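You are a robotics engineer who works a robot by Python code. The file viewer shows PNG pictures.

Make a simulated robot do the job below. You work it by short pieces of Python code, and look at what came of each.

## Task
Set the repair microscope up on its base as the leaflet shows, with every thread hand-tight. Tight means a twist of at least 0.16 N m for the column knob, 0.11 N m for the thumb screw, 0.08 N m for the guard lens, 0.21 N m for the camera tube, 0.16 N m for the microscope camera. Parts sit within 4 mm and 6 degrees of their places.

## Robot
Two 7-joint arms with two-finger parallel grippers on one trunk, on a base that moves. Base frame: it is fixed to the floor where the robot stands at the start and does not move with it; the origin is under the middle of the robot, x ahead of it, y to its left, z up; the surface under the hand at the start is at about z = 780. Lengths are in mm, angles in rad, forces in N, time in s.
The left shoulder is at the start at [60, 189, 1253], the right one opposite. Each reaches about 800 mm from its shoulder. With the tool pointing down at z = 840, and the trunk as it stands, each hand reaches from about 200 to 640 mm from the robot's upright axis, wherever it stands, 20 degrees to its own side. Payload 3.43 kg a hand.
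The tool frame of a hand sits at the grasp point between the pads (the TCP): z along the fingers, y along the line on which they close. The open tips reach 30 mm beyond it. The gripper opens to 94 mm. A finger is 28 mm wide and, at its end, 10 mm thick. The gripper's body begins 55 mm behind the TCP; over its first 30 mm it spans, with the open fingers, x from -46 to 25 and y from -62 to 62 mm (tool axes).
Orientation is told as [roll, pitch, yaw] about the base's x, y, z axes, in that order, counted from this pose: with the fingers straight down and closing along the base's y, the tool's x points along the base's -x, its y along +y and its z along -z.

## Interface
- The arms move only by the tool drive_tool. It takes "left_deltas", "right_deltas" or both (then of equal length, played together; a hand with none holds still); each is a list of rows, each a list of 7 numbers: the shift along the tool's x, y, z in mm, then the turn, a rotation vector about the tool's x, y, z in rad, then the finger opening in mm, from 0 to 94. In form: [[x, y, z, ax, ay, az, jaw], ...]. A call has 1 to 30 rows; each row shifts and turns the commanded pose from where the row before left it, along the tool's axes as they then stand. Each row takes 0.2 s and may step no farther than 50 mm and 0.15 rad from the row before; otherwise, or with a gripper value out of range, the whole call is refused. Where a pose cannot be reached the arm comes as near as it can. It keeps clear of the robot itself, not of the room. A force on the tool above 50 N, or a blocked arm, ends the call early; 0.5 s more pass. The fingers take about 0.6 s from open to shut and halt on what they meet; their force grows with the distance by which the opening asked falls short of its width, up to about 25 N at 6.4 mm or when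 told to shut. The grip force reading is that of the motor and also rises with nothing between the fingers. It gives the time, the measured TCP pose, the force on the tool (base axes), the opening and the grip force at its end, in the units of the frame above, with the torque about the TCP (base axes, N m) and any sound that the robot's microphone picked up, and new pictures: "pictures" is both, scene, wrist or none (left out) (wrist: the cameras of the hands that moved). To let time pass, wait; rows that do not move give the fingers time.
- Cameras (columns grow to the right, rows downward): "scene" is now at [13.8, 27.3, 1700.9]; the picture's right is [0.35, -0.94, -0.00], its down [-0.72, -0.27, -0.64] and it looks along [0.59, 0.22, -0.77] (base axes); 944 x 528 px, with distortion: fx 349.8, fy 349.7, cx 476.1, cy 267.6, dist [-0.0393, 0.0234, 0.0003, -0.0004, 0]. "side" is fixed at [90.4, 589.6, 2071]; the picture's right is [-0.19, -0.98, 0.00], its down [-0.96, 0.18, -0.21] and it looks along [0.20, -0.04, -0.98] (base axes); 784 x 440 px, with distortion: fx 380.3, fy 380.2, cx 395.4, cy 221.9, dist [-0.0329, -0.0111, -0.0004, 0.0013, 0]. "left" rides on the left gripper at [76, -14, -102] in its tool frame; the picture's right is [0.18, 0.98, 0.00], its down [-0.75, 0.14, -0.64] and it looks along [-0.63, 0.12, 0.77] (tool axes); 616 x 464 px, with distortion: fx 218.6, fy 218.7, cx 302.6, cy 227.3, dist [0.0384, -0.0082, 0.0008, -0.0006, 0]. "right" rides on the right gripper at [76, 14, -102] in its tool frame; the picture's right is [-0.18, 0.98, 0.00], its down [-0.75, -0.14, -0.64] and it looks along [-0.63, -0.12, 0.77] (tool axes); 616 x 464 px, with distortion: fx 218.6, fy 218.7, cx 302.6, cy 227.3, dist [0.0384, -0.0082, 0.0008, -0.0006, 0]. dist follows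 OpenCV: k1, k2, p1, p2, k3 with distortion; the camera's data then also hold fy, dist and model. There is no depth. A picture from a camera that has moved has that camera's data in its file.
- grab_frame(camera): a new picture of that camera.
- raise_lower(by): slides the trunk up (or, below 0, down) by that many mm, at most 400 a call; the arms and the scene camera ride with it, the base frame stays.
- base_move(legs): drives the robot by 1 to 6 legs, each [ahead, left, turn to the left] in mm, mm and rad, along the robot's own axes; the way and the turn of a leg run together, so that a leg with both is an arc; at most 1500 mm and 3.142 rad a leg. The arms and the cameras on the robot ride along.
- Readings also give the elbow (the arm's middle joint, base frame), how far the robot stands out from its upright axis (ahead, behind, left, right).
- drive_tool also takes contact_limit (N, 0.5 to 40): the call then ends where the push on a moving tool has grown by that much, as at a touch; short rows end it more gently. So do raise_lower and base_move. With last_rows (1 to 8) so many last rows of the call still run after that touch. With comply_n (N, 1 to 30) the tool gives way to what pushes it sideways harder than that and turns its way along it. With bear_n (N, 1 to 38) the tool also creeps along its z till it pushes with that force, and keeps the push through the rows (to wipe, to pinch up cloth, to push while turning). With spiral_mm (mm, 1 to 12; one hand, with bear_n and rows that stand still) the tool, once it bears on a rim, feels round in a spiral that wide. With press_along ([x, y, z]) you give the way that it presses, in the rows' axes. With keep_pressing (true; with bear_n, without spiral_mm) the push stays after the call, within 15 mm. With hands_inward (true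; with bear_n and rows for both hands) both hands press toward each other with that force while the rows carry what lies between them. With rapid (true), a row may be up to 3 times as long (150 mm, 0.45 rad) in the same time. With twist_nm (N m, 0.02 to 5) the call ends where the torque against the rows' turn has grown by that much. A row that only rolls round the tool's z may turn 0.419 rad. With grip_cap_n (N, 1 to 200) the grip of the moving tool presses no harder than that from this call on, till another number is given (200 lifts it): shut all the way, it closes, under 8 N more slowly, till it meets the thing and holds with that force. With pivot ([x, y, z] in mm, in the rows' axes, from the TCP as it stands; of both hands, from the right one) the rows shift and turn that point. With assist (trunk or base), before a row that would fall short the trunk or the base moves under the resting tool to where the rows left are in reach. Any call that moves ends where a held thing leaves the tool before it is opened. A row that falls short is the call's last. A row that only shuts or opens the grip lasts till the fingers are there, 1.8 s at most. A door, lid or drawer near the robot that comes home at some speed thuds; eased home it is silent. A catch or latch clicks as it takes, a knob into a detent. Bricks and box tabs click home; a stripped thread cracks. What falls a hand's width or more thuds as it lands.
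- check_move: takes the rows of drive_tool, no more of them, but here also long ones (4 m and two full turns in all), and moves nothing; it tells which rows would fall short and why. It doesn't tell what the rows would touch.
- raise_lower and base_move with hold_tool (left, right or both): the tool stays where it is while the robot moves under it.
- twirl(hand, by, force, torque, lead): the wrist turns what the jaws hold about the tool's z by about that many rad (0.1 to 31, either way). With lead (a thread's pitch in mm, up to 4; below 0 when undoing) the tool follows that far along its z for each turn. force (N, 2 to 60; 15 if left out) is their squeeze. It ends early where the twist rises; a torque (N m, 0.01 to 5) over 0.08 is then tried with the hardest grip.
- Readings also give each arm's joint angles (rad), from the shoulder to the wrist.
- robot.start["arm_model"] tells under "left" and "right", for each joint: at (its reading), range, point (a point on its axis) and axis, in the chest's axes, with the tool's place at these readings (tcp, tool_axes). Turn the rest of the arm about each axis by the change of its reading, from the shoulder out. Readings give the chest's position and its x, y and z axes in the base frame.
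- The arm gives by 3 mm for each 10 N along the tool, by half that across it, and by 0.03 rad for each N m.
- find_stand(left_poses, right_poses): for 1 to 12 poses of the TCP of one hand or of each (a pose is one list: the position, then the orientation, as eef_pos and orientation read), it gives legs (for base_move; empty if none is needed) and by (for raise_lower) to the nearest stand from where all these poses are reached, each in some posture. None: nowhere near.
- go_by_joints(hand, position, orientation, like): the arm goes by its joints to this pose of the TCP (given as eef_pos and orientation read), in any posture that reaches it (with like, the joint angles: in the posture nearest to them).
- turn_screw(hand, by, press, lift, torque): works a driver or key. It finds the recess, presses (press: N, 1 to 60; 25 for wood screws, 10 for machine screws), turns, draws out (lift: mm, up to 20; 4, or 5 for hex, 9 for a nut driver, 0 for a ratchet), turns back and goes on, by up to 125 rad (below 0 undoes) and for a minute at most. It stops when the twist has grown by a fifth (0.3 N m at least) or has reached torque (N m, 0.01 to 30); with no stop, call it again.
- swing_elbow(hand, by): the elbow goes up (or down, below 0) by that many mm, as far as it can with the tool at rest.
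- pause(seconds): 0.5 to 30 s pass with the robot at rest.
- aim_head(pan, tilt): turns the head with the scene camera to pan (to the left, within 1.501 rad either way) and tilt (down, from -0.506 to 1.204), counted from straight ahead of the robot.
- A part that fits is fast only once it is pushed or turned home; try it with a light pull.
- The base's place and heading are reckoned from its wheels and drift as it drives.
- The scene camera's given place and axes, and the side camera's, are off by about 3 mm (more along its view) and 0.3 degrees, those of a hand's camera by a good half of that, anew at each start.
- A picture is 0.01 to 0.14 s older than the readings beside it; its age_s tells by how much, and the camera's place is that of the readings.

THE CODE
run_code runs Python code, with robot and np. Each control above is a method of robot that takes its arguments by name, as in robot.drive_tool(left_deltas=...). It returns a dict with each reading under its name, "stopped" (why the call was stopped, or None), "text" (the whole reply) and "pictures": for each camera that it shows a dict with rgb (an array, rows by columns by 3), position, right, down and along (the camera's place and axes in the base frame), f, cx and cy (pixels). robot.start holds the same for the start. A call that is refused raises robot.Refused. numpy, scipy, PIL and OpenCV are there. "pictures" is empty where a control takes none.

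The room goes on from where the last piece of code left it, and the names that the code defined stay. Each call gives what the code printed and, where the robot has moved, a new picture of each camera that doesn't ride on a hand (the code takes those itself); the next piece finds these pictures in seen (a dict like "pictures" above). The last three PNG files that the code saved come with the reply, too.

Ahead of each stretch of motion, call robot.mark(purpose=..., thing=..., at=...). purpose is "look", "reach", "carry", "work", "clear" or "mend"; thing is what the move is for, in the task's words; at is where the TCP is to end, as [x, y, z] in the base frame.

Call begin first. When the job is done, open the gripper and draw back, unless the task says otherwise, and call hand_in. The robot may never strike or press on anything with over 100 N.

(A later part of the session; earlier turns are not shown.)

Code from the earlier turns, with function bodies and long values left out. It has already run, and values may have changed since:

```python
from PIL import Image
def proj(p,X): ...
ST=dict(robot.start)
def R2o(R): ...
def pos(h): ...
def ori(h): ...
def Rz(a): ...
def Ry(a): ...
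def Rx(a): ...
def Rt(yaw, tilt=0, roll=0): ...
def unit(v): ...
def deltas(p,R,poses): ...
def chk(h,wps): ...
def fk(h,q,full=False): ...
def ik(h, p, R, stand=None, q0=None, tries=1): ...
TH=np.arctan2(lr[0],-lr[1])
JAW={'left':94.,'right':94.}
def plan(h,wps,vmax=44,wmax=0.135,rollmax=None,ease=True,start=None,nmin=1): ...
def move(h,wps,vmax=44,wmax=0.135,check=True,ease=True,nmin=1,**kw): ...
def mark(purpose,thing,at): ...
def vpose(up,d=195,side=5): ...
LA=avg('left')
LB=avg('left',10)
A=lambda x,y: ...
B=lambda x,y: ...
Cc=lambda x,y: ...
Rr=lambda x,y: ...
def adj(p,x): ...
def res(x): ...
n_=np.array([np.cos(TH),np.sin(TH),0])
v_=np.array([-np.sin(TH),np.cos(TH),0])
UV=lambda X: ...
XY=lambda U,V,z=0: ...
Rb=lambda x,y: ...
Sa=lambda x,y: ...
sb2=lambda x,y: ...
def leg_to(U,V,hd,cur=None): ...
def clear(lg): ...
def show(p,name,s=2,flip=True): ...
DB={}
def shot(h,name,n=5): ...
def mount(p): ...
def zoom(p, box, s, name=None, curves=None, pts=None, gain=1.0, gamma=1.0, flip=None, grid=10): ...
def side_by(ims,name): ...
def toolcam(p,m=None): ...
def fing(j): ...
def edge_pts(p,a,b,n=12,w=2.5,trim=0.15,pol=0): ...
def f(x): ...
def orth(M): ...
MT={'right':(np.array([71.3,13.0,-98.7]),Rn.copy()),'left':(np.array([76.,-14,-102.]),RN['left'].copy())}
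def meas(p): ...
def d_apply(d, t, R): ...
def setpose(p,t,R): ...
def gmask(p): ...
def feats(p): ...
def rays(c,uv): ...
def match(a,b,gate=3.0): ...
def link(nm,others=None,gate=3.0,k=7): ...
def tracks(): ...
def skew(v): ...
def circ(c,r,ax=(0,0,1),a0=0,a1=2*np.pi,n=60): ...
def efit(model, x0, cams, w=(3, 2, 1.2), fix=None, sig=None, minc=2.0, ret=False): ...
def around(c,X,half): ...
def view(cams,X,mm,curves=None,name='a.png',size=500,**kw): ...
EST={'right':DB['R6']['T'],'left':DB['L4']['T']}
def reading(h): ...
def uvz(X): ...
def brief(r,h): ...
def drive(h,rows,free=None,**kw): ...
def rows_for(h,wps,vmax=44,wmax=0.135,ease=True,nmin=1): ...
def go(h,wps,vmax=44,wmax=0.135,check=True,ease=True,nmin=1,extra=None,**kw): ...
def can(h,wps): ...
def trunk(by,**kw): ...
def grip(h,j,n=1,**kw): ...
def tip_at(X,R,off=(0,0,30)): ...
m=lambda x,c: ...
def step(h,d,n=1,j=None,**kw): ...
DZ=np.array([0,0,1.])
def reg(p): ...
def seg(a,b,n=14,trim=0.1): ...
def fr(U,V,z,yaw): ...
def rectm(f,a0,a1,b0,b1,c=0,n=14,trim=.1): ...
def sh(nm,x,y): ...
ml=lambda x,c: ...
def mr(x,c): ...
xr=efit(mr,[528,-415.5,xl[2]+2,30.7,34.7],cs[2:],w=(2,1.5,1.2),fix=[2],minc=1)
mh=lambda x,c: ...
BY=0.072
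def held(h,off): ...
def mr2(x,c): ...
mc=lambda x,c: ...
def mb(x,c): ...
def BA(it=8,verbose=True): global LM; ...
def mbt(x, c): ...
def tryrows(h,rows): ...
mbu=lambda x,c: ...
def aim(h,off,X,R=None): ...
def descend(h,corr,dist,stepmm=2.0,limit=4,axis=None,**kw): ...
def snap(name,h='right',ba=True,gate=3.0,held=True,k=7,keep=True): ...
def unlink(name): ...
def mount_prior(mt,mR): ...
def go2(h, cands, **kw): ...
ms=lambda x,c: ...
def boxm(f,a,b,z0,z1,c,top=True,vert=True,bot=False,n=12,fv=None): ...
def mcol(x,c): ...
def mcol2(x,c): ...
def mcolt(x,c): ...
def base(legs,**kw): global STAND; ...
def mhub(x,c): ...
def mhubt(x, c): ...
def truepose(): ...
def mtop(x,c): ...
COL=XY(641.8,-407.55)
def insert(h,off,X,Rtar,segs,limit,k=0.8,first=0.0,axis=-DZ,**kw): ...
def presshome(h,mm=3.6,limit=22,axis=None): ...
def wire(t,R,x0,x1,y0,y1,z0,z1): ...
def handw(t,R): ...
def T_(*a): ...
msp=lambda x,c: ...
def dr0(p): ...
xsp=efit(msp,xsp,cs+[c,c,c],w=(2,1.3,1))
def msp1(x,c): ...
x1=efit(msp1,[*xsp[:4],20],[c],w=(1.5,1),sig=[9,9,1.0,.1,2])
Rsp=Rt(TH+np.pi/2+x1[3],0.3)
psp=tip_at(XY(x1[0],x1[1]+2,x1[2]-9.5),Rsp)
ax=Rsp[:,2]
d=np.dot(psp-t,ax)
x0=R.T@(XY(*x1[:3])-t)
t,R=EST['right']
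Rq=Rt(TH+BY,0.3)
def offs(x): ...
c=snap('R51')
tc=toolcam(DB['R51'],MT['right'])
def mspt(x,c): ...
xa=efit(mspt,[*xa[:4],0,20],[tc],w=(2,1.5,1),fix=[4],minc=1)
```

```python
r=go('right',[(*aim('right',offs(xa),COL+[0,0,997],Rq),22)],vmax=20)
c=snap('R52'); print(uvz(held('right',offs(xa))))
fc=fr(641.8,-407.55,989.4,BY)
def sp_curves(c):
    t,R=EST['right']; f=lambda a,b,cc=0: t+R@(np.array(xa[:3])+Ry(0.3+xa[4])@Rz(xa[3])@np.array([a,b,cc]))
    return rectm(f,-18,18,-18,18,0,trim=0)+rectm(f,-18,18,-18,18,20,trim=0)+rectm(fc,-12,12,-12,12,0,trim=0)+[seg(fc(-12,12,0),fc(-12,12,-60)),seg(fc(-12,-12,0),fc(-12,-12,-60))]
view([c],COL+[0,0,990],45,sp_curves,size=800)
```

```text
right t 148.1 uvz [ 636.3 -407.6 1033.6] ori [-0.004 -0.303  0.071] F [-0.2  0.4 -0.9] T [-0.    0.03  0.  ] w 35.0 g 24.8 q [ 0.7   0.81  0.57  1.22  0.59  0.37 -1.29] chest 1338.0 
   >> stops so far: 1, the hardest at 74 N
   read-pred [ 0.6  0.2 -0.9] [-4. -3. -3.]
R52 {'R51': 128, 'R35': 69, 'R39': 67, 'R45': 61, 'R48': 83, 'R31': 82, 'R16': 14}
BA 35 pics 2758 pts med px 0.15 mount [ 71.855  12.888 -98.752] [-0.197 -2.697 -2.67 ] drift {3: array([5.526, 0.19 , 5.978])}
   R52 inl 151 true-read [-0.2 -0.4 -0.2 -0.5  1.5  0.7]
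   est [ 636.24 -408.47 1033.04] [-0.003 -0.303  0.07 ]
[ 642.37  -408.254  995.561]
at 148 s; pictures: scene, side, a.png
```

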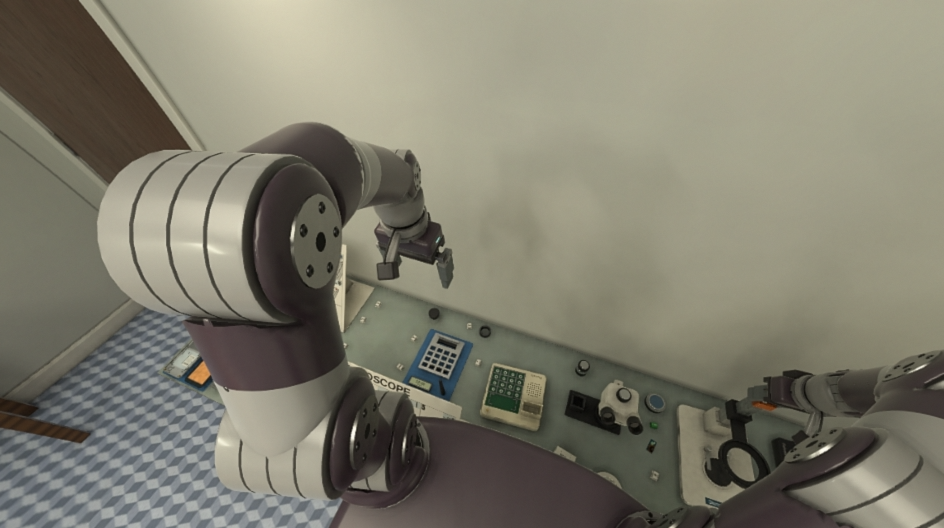

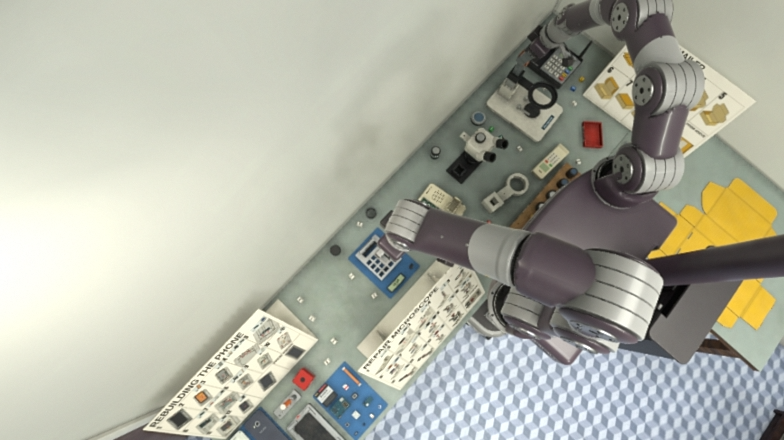

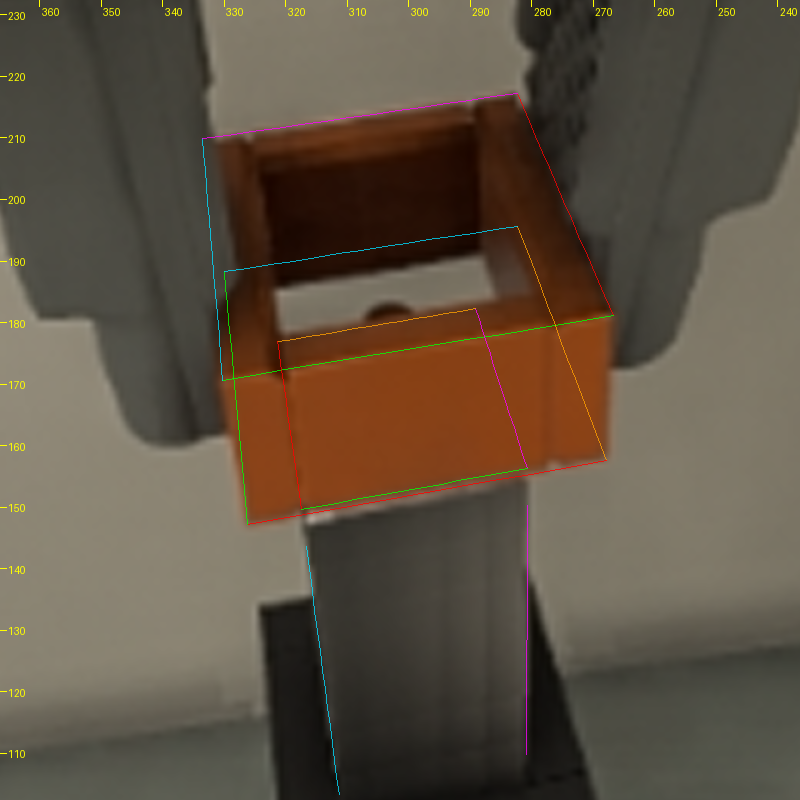

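```python
r=insert('right',offs(xa),COL,Rq,[(4,2.5),(11,4.6),(5,1.8)],6)
print(uvz(held('right',offs(xa))))
```

```text
corr [-0.57   0.704  0.   ] [0.    0.004 0.003]
right t 150.0 uvz [ 636.9 -408.4 1022.7] ori [-0.004 -0.298  0.074] F [ 2.4  1.4 -0.9] T [ 0.05 -0.01  0.03] w 35.0 g 25.2 q [ 0.7   0.84  0.57  1.2   0.59  0.36 -1.29] chest 1339.5 STOP stopped in row 7 (right hand): the force on the tool changed by as much as was asked; the commanded pose now lies on the row's line, as far along as the tool got
   >> stops so far: 1, the hardest at 74 N | stopped in row 7 (right hand): the force on the tool changed by as much as was asked; the commanded pose now lies on the row's line, as far along as the tool got
[ 642.837 -408.251  985.192]
at 150 s; pictures: scene, side
```

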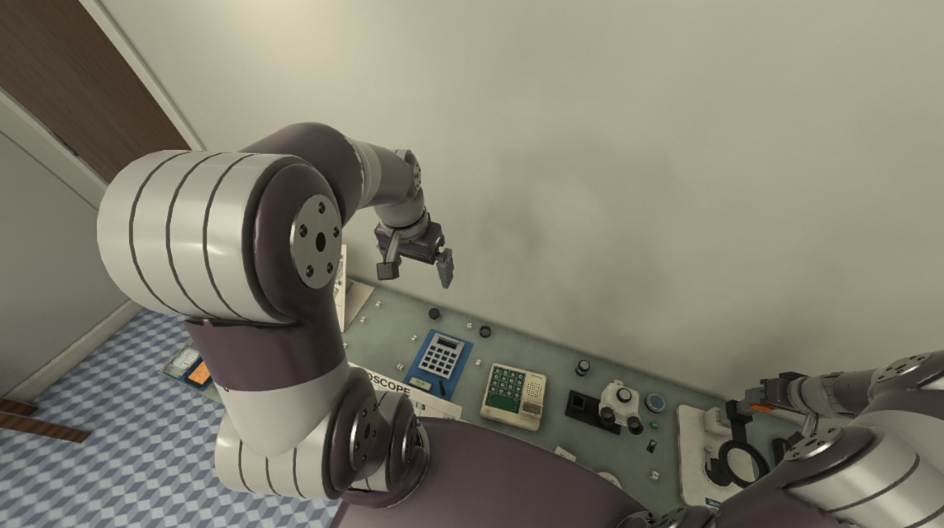

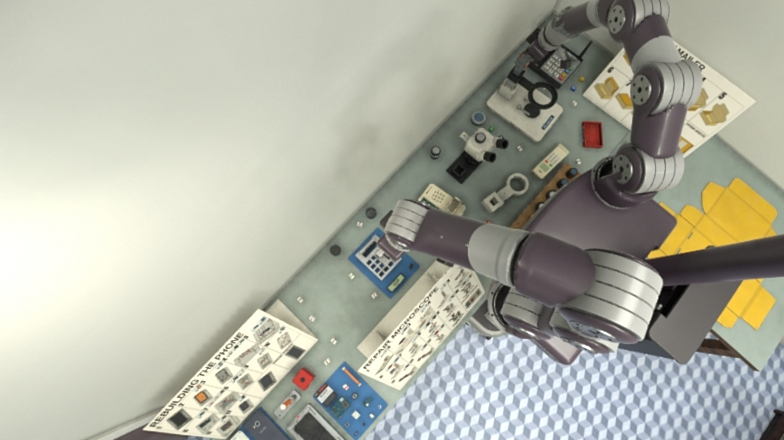

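```python
c=snap('R53',keep=False); print(uvz(held('right',offs(xa))), uvz(ST['right_contact_force']))
view([c],COL+[0,0,990],45,sp_curves,size=800)
```

```text
R53 {'R52': 156, 'R51': 115, 'R35': 55, 'R39': 64, 'R45': 55, 'R48': 66, 'R31': 108}
BA 36 pics 2811 pts med px 0.15 mount [ 71.9    12.89  -98.773] [-0.191 -2.85  -2.706] drift {3: array([5.408, 0.169, 5.818])}
   R53 inl 171 true-read [-0.2  0.1 -0.6 -0.3  1.6  0.9]
   est [ 636.06 -408.34 1022.04] [-0.003 -0.296  0.072]
[ 641.929 -408.148  984.515] [ 2.433  1.433 -0.9  ]
at 150 s; pictures: a.png
```

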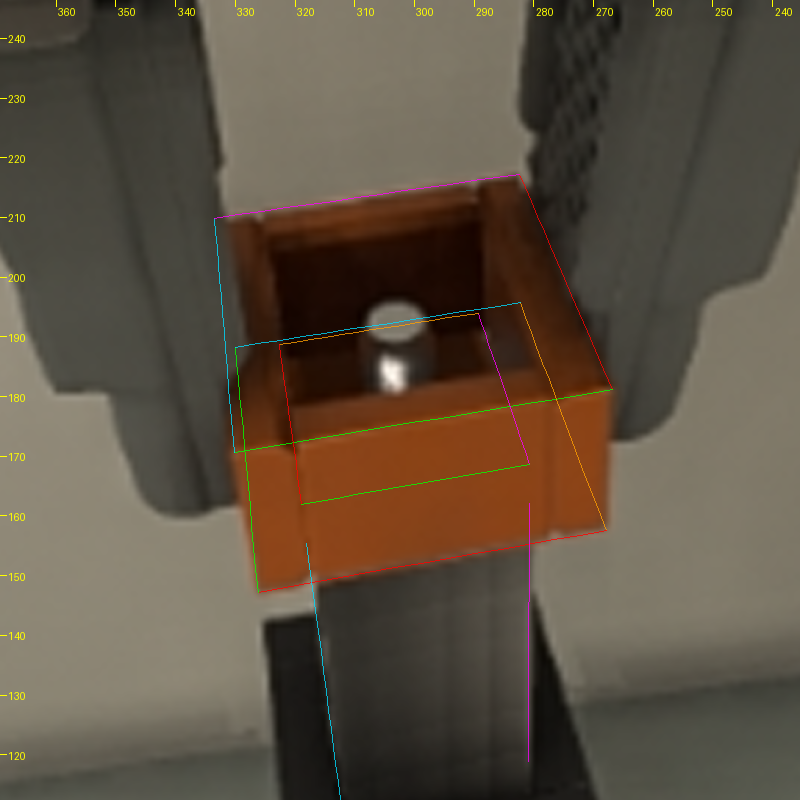

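```python
j=22; R=EST['right'][1]; dn=R.T@(-DZ)
rows=[[*(R.T@(XY(0.3,0.35,0)-3*DZ)),0,0,0,j]]+[[*(dn*4.7),0,0,0,j]]*10+[[*(dn*1.8),0,0,0,j]]*5
r=drive('right',rows,contact_limit=11)
print(uvz(held('right',offs(xa))))
```

```text
right t 153.6 uvz [ 635.3 -408.   968.2] ori [-0.004 -0.3    0.072] F [2.2 1.1 4.9] T [ 0.13 -0.18  0.02] w 35.0 g 24.9 q [ 0.7   0.99  0.61  1.06  0.67  0.33 -1.37] chest 1338.7 
   >> stops so far: 1, the hardest at 74 N
[ 641.304 -407.875  930.704]
at 154 s; pictures: scene, side
```

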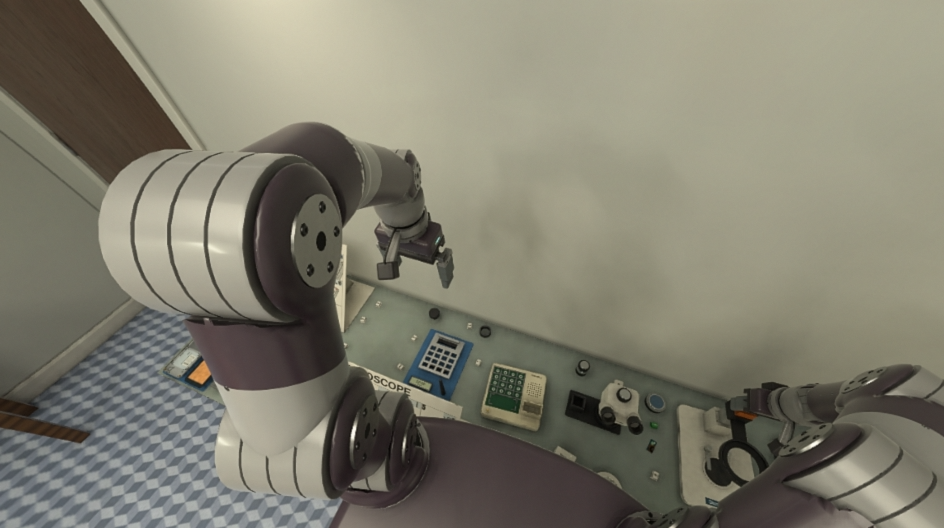

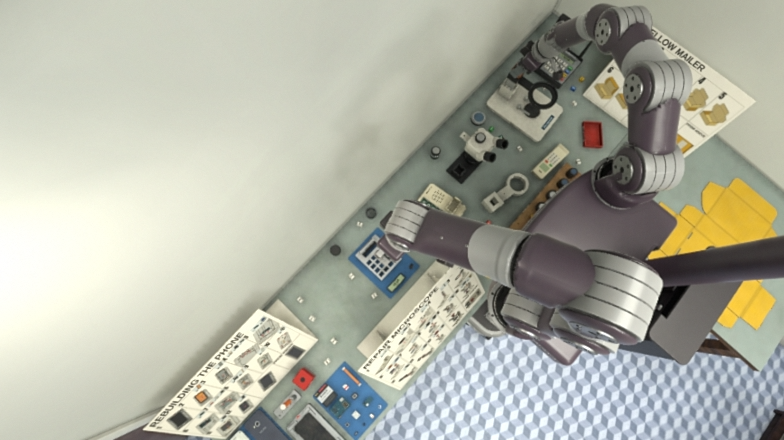

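```python
c=snap('R54',keep=False); print(uvz(held('right',offs(xa))), ST['text'][:600])
def cv2_(c): return sp_curves(c)+rectm(fr(641.8,-407.55,929,BY),-18,18,-18,18,0,trim=0)
view([c],COL+[0,0,945],55,cv2_,size=800,gamma=0.7)
```

```text
R54 {'R52': 65, 'R31': 87, 'R51': 48, 'R35': 32, 'R39': 33, 'R48': 45, 'R45': 38}
BA 36 pics 2785 pts med px 0.15 mount [ 71.885  12.891 -98.762] [-0.167 -2.805 -2.723] drift {3: array([5.49 , 0.18 , 5.876])}
   R54 inl 99 true-read [-0.1  0.  -0.5  0.9  0.6  0.2]
   est [ 635.93 -407.84  966.44] [-0.003 -0.3    0.07 ]
[ 641.973 -407.632  928.946] t: 153.6
left_eef_pos: [205.4, 561.8, 1310.7]
left_orientation: [0.0, -0.096, 0.648]
left_contact_force: [0.4, -0.3, -1.1]
left_ft_torque: [-0.01, -0.05, -0.04]
left_width: 93.8
left_gripper_force: 0.1
left_joint angles: [0.272, -0.178, 0.342, 2.042, 0.037, 0.84, -0.298]
left_elbow: [44.7, 359.7, 1646.8]
right_eef_pos: [747.7, 49.9, 968.2]
right_orientation: [-0.004, -0.3, 0.704]
right_contact_force: [1.1, 2.2, 4.9]
right_ft_torque: [0.21, -0.07, 0.02]
right_width: 35.0
right_gripper_force: 24.9
right_joint angles: [0.698, 0.993, 0.607, 1.056, 0.672, 0.328, -1.374]
right_elbow: [544.9, 19.0, 1
at 154 s; pictures: a.png
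```

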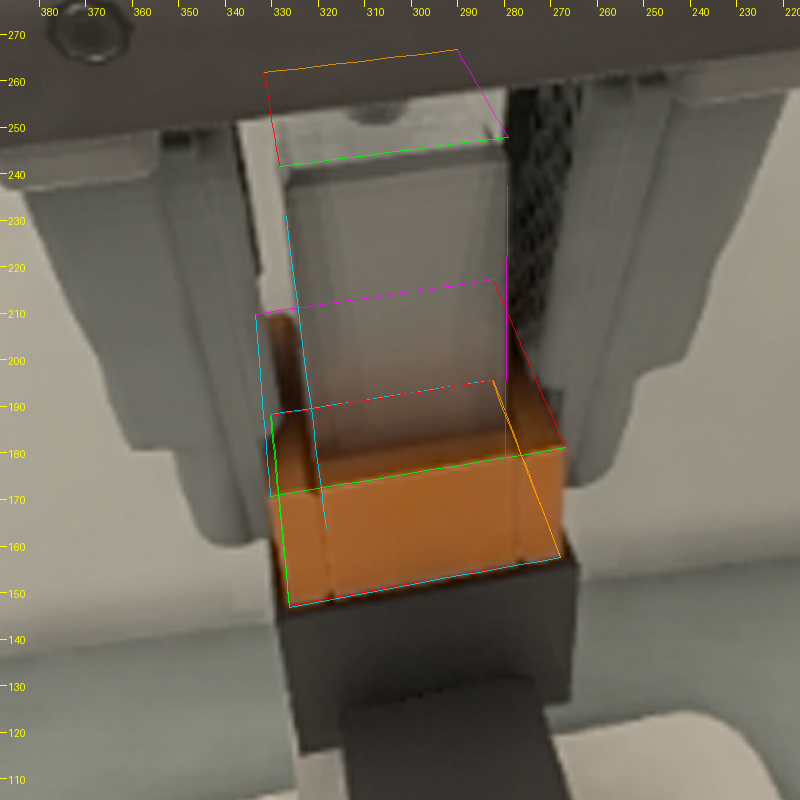

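```python
def sees(X,names=None,margin=20):
    out=[]
    for n,p in DB.items():
        if 'c' not in p: continue
        c=p['c']; d=np.dot(np.array(X)-c['position'],c['along'])
        if d<30: continue
        u,v=proj(c,np.array(X)); H,W=c['rgb'].shape[:2]
        if margin<u<W-margin and margin<v<H-margin and (W!=616 or v<255): out.append((round(float(np.linalg.norm(np.array(X)-c['position']))),n,int(u),int(v)))
    return sorted(out)
X=XY(360,100,795); s=sees(X); print(s)
view([DB[q[1]]['c'] for q in s[:4]],X,70,size=450)
```

```text
[(224, 'R28', 455, 223), (234, 'R27', 442, 207), (238, 'R19', 504, 215), (240, 'R20', 505, 215), (254, 'R18', 484, 202), (281, 'R17', 463, 147), (502, 'R49', 542, 254)]
at 154 s; pictures: a.png
```

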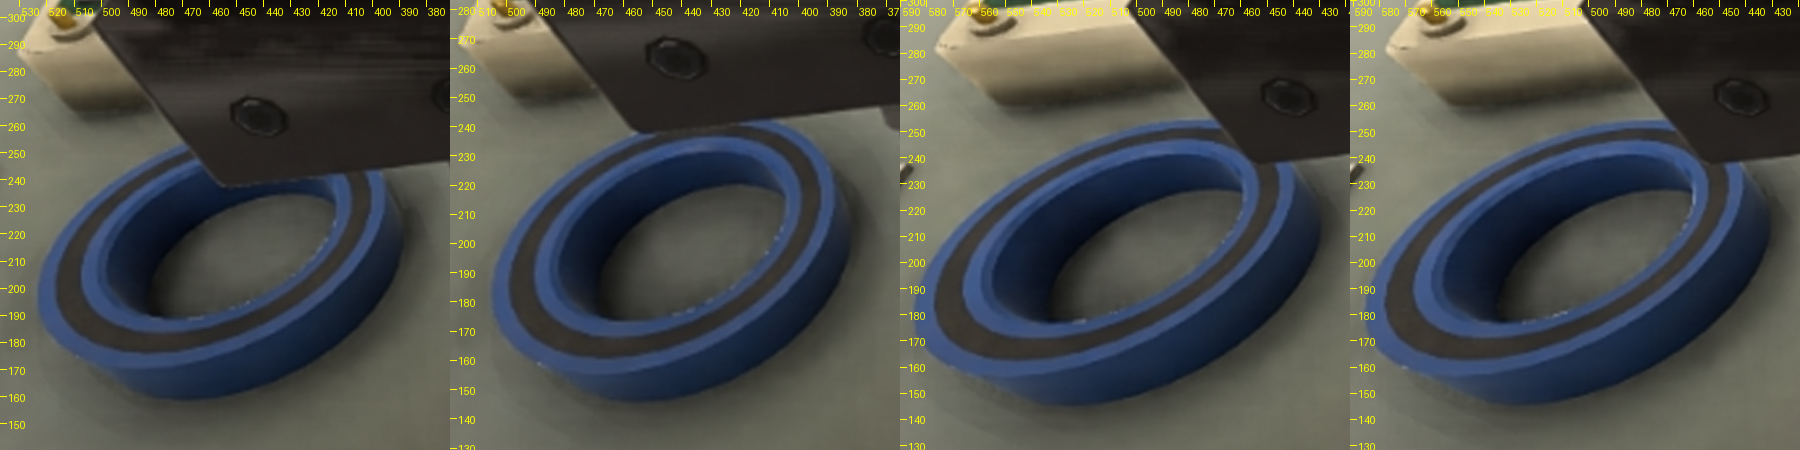

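```python
def rl(x,c):
    C=XY(x[0],x[1],x[2]); 
    # far/near split
    return [circ(C,x[3],n=60),circ(C,x[4],n=50),circ(C,x[5],n=50),circ(C,x[6],n=50)]
cams=[DB[n]['c'] for n in ['R27','R17','R18']]
view(cams,X,65,lambda c:rl([360,100,795,46,41,34,29],c),size=600)
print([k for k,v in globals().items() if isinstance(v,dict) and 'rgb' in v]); print(list(DB.keys()))
import os; print([f for f in os.listdir('.') ][:50])
```

```text
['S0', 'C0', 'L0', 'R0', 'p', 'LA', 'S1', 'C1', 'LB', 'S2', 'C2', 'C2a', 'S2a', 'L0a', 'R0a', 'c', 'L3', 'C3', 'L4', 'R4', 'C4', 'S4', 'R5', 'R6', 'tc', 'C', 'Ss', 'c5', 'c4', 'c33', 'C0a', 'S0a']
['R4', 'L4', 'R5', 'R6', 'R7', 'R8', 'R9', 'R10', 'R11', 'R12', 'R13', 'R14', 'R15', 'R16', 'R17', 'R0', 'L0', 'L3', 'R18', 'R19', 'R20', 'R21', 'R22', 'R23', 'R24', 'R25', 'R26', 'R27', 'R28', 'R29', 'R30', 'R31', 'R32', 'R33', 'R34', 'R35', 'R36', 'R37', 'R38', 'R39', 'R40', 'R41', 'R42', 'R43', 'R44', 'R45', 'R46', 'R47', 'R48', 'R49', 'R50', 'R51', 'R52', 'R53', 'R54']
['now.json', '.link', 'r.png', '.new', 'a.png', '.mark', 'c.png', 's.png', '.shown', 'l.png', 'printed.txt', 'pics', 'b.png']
at 154 s; pictures: a.png
```

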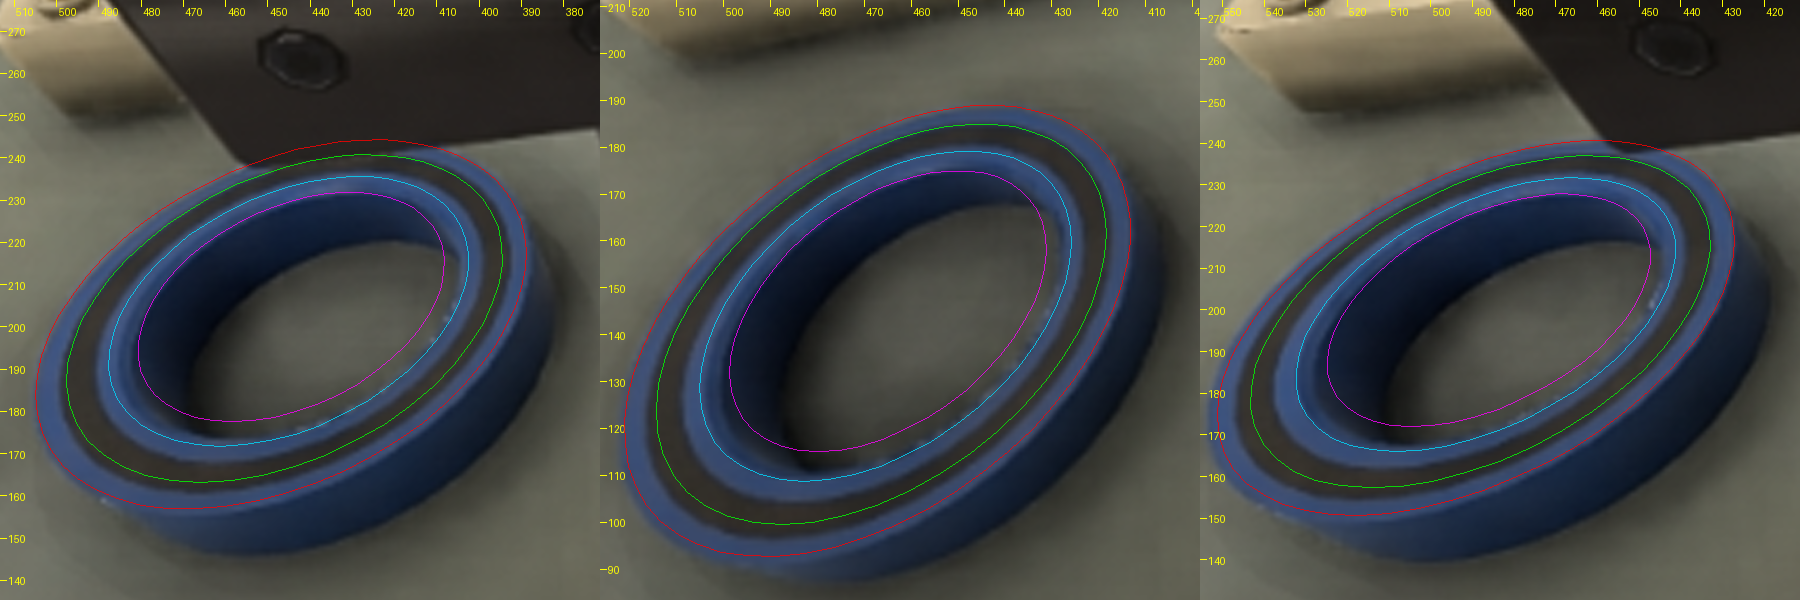

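```python
def ang_to(C,c):
    d=c['position']-np.array(C); return np.arctan2(np.dot(d,v_),np.dot(d,n_))
# check circ's angle convention
print(uvz(circ([0,0,0],1,a0=0,a1=np.pi/2,n=2)))
def rl2(x,c):
    C=XY(x[0],x[1],x[2]); B=XY(x[0],x[1],777); a=ang_to(C,c)
    return [circ(C,x[3],a0=a-2.2,a1=a+2.2,n=60),circ(C,x[4],a0=a-2.2,a1=a+2.2,n=50),circ(C,x[5],n=50),circ(B,x[3],a0=a-1.0,a1=a+1.0,n=20),circ(B,x[6],a0=a+np.pi-.8,a1=a+np.pi+.8,n=20)]
xr=efit(rl2,[359.5,100.5,795,47,42.5,36,31],cams,w=(2,1.5,1.2))
view(cams,X,65,lambda c:rl2(xr,c),size=600)
for k in ['LA','LB','S1','S2']: print(k,globals()[k]['rgb'].shape, uvz(globals()[k]['position']))
side_by([Image.fromarray(LA['rgb']),Image.fromarray(LB['rgb'])],'b.png')
```

```text
Traceback (most recent call last):
  File "code97", line 4, in <module>
    print(uvz(circ([0,0,0],1,a0=0,a1=np.pi/2,n=2)))
          ~~~^^^^^^^^^^^^^^^^^^^^^^^^^^^^^^^^^^^^^
  File "code24", line 4, in uvz
    def uvz(X): return np.r_[UV(X),X[2]]
                                   ~^^^
IndexError: index 2 is out of bounds for axis 0 with size 2
at 154 s; pictures: none, as the robot has not moved
```

```python
print([uvz(q) for q in circ([0,0,0],1,a0=0,a1=np.pi/2,n=2)])
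def rl2(x,c):
    C=XY(x[0],x[1],x[2]); B=XY(x[0],x[1],777); a=ang_to(C,c)
    return [circ(C,x[3],a0=a-2.2,a1=a+2.2,n=60),circ(C,x[4],a0=a-2.2,a1=a+2.2,n=50),circ(C,x[5],n=50),circ(B,x[3],a0=a-1.0,a1=a+1.0,n=20),circ(B,x[6],a0=a+np.pi-.8,a1=a+np.pi+.8,n=20)]
xr=efit(rl2,[359.5,100.5,795,47,42.5,36,31],cams,w=(2,1.5,1.2))
view(cams,X,65,lambda c:rl2(xr,c),size=600)
for k in ['LA','LB','S1','S2']: print(k,globals()[k]['rgb'].shape, uvz(globals()[k]['position']))
side_by([Image.fromarray(LA['rgb']),Image.fromarray(LB['rgb'])],'b.png')
```

```text
[array([1., 0., 0.]), array([0., 1., 0.])]
   fit [357.882  98.726 796.899  45.997  41.842  36.028  30.822] n 589 med 0.20
LA (464, 616, 3) [ 186.446  395.475 1104.8  ]
LB (464, 616, 3) [127.748 387.35  996.5  ]
S1 (440, 784, 3) [ 423.904  419.65  2071.   ]
S2 (440, 784, 3) [ 423.904  419.65  2071.   ]
at 154 s; pictures: a.png, b.png
```

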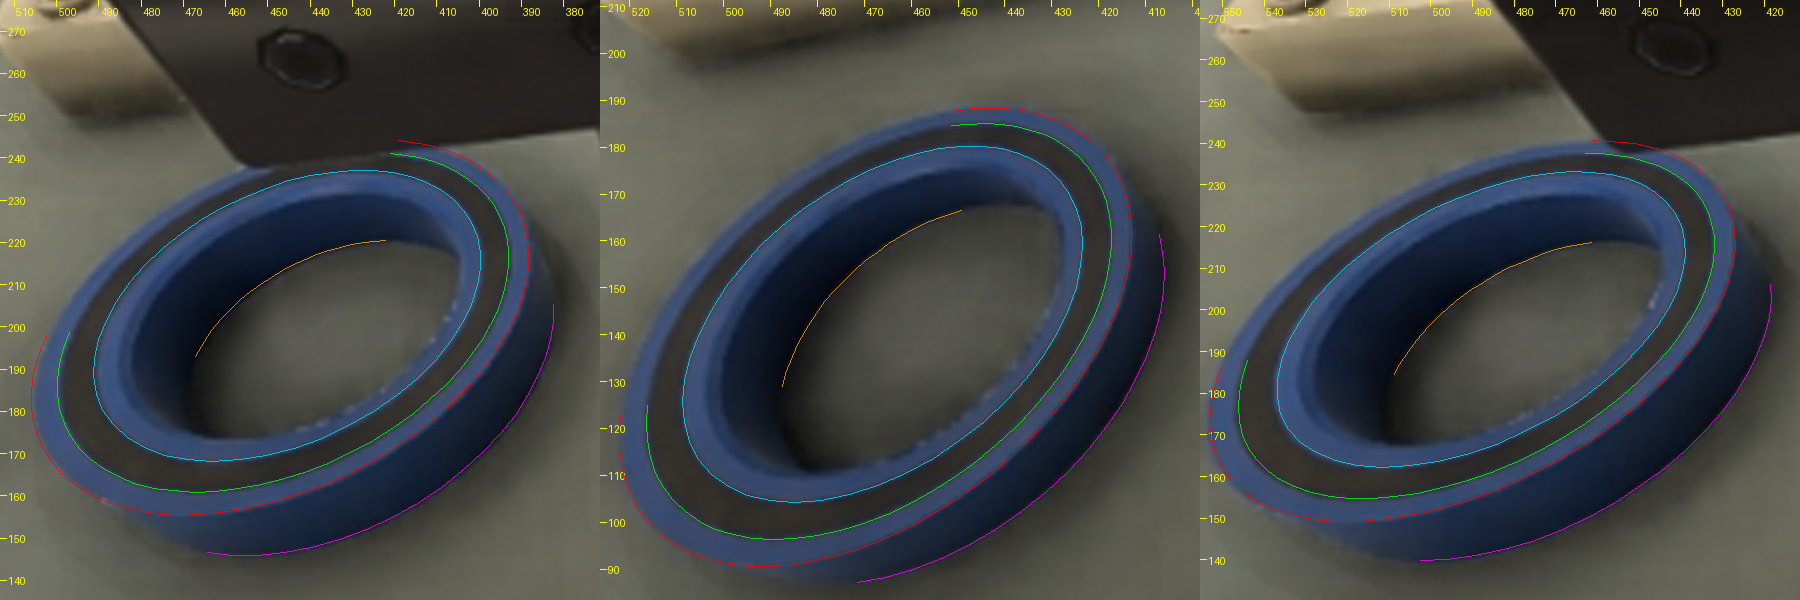

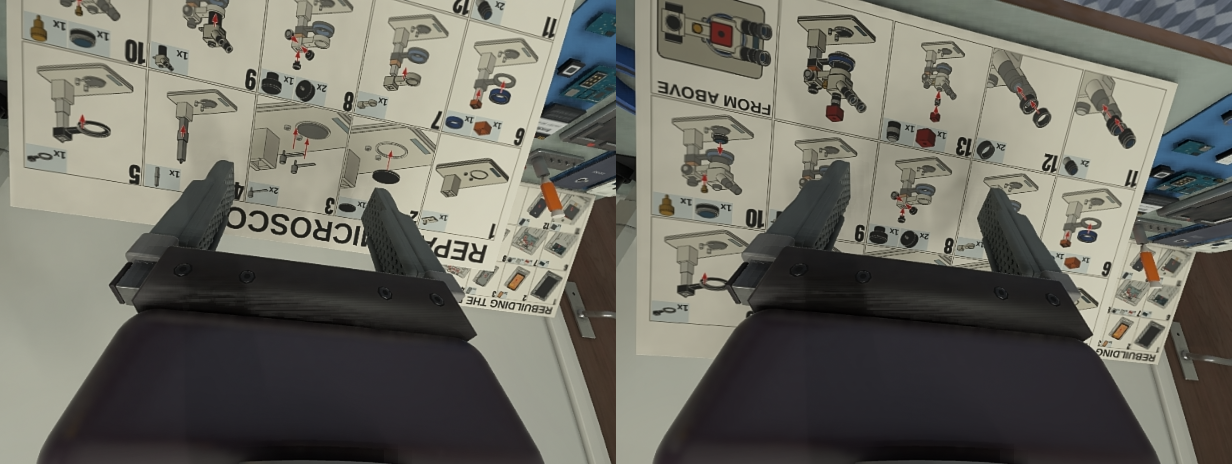

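```python
zoom(LA,(330,0,580,130),6,'a.png',grid=0); zoom(LA,(20,0,340,80),5,'c.png',grid=0)
zoom(LB,(10,0,560,290),3.2,'b.png',grid=0)
```

```text
at 154 s; pictures: a.png, c.png, b.png
```

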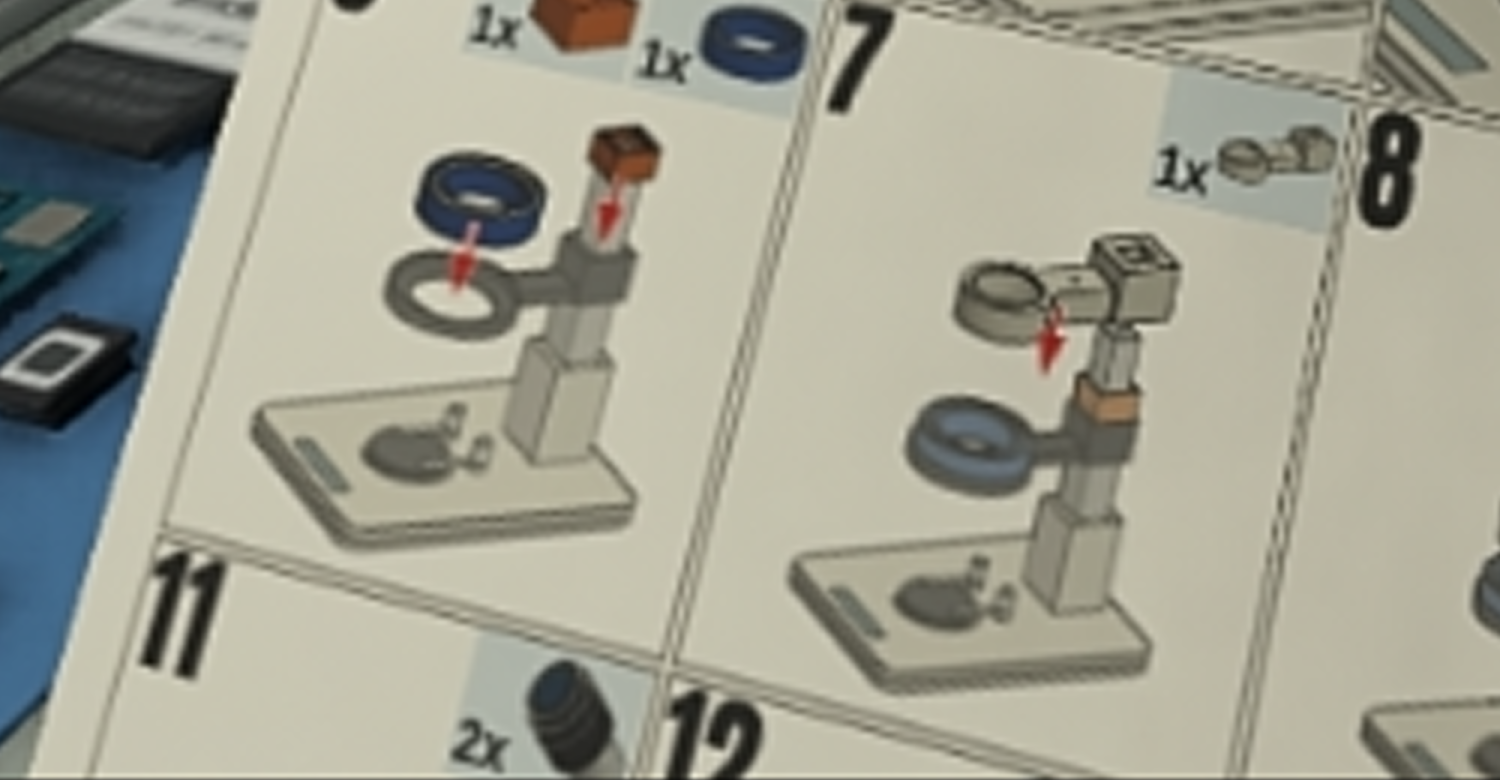

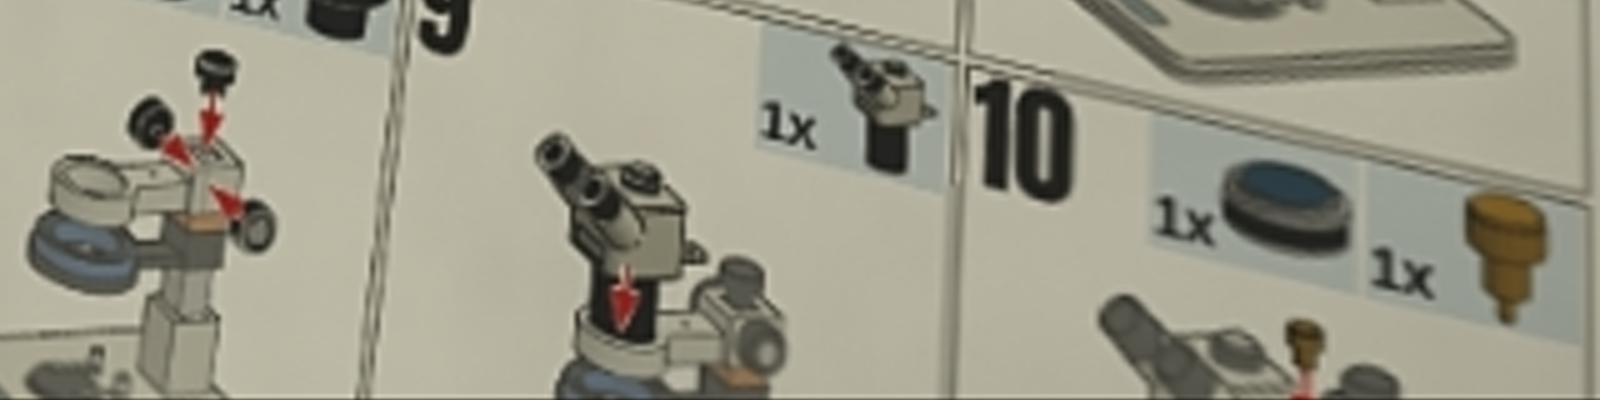

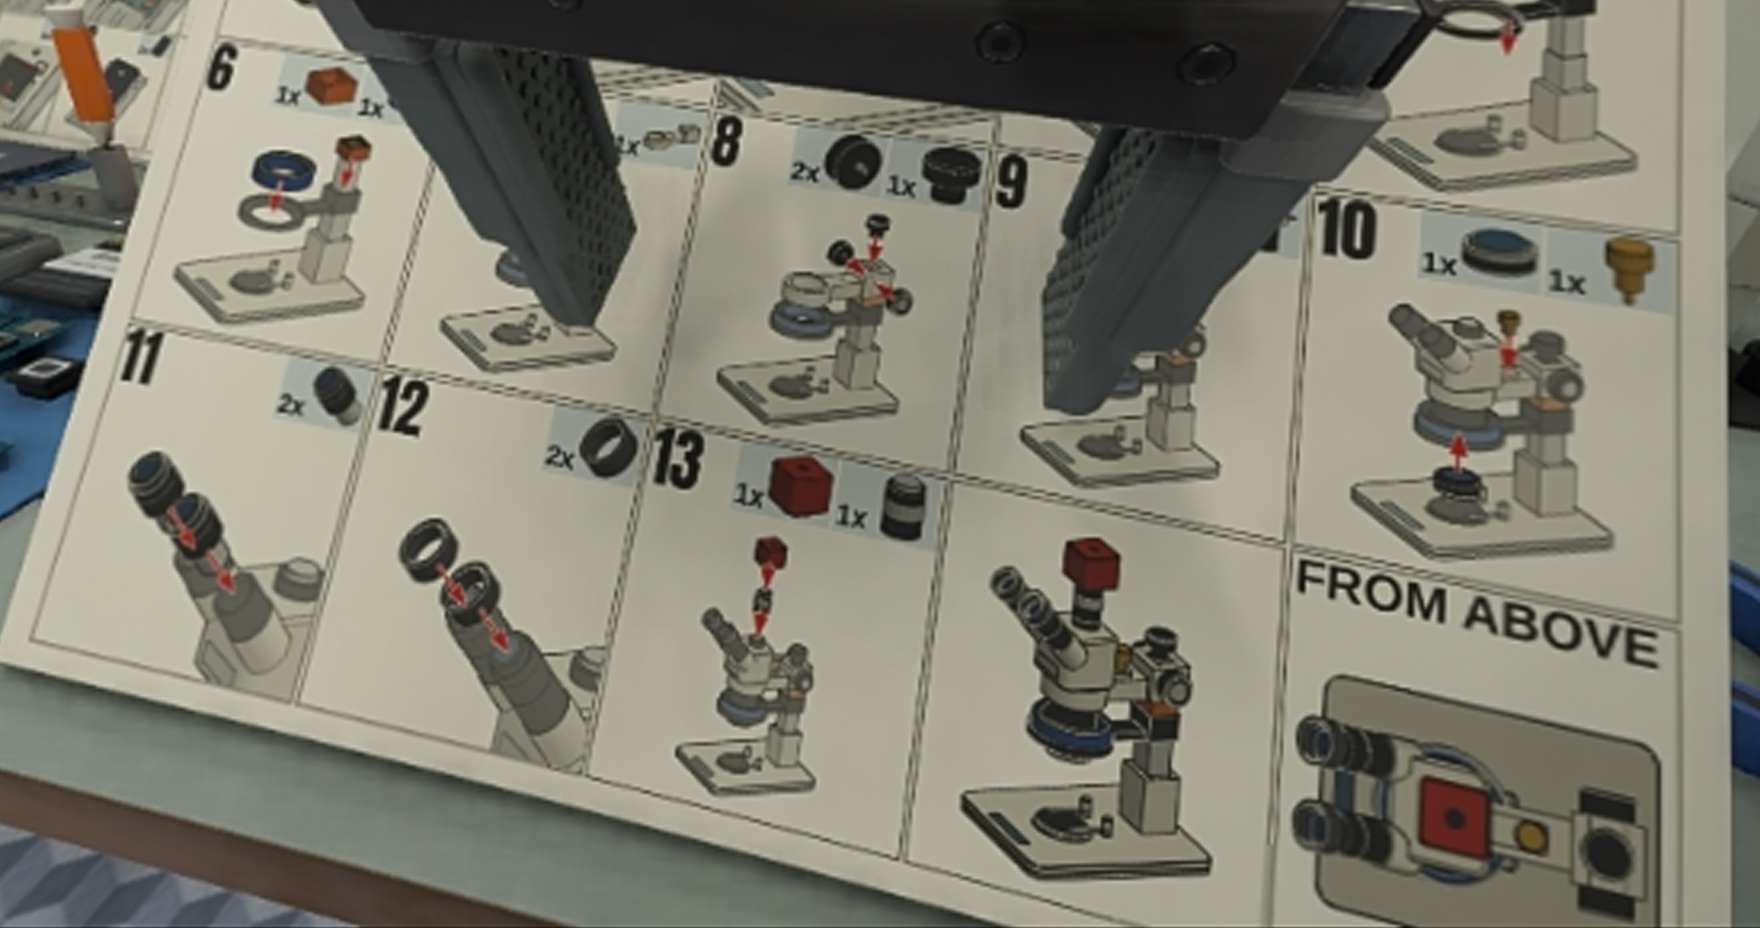

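```python
X=XY(527.4,-416,905); s=sees(X,margin=-60); print(s)
ns=['R43','R44','R45','R46','R47','R48','R51']
ims=[Image.fromarray(DB[n]['c']['rgb'][:300][::-1,::-1]) for n in ['R41','R42','R47','R48']]
side_by(ims[:2],'a.png'); side_by(ims[2:],'b.png')
```

```text
[(39, 'R24', 384, 223), (40, 'R25', 383, 220), (50, 'R23', 368, 193), (54, 'R22', 358, 177), (62, 'R21', 359, 157), (65, 'R29', 194, 195), (74, 'R26', 349, 142), (131, 'R10', 307, 205), (170, 'R31', 261, 32), (199, 'R9', 312, 233), (204, 'R16', 301, 139), (236, 'R36', 275, -38), (245, 'R46', 274, -38), (254, 'R39', 272, 5), (258, 'R48', 260, 48), (259, 'R35', 275, -31), (287, 'R45', 285, -3), (451, 'R32', 23, 158), (491, 'R4', 58, 223), (503, 'L0', 193, 231), (650, 'L3', 167, 206)]
at 154 s; pictures: a.png, b.png
```

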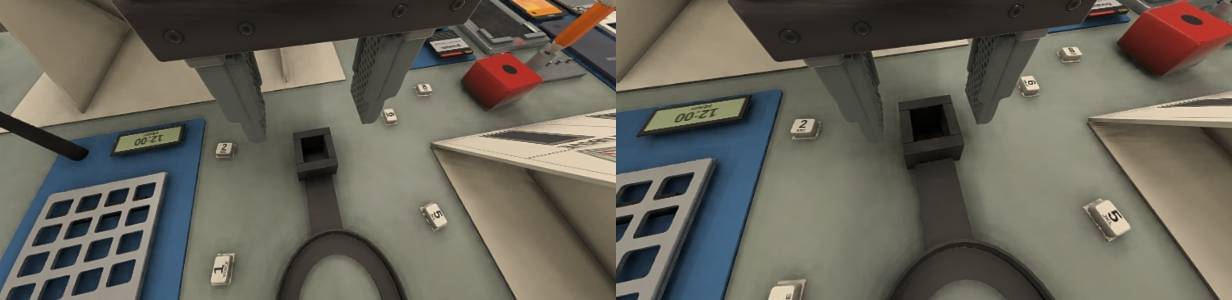

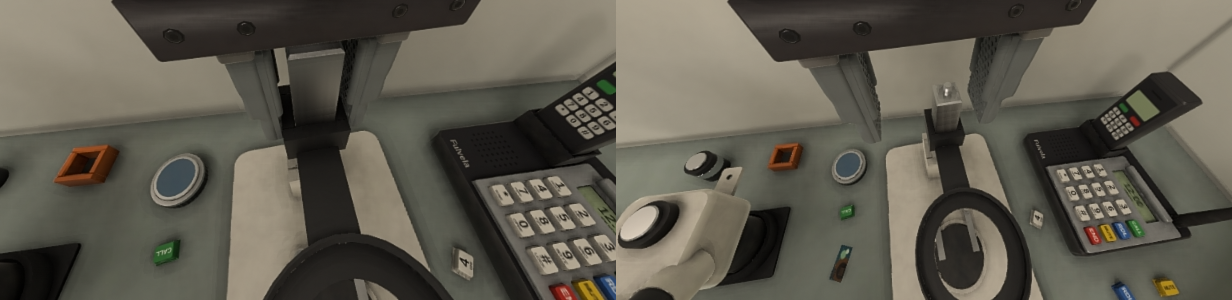

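```python
c48=DB['R48']['c']; c47=DB['R47']['c']
cu=lambda c:[circ(XY(527.1,-415.8,908),50),circ(XY(527.1,-415.8,908),46.5),circ(XY(527.1,-415.8,904),34)]
a=zoom(c48,(190,0,330,130),6,gamma=0.55,gain=1.5); b=zoom(c48,(190,0,330,130),6,curves=cu(c48),gamma=0.55,gain=1.5); side_by([a,b],'a.png')
zoom(DB['R42']['c'],(170,0,380,90),8,'b.png',gamma=0.55,gain=1.5)
zoom(c47,(160,0,370,90),8,'c.png',gamma=0.55,gain=1.5,curves=cu(c47))
```

```text
at 154 s; pictures: a.png, b.png, c.png
```

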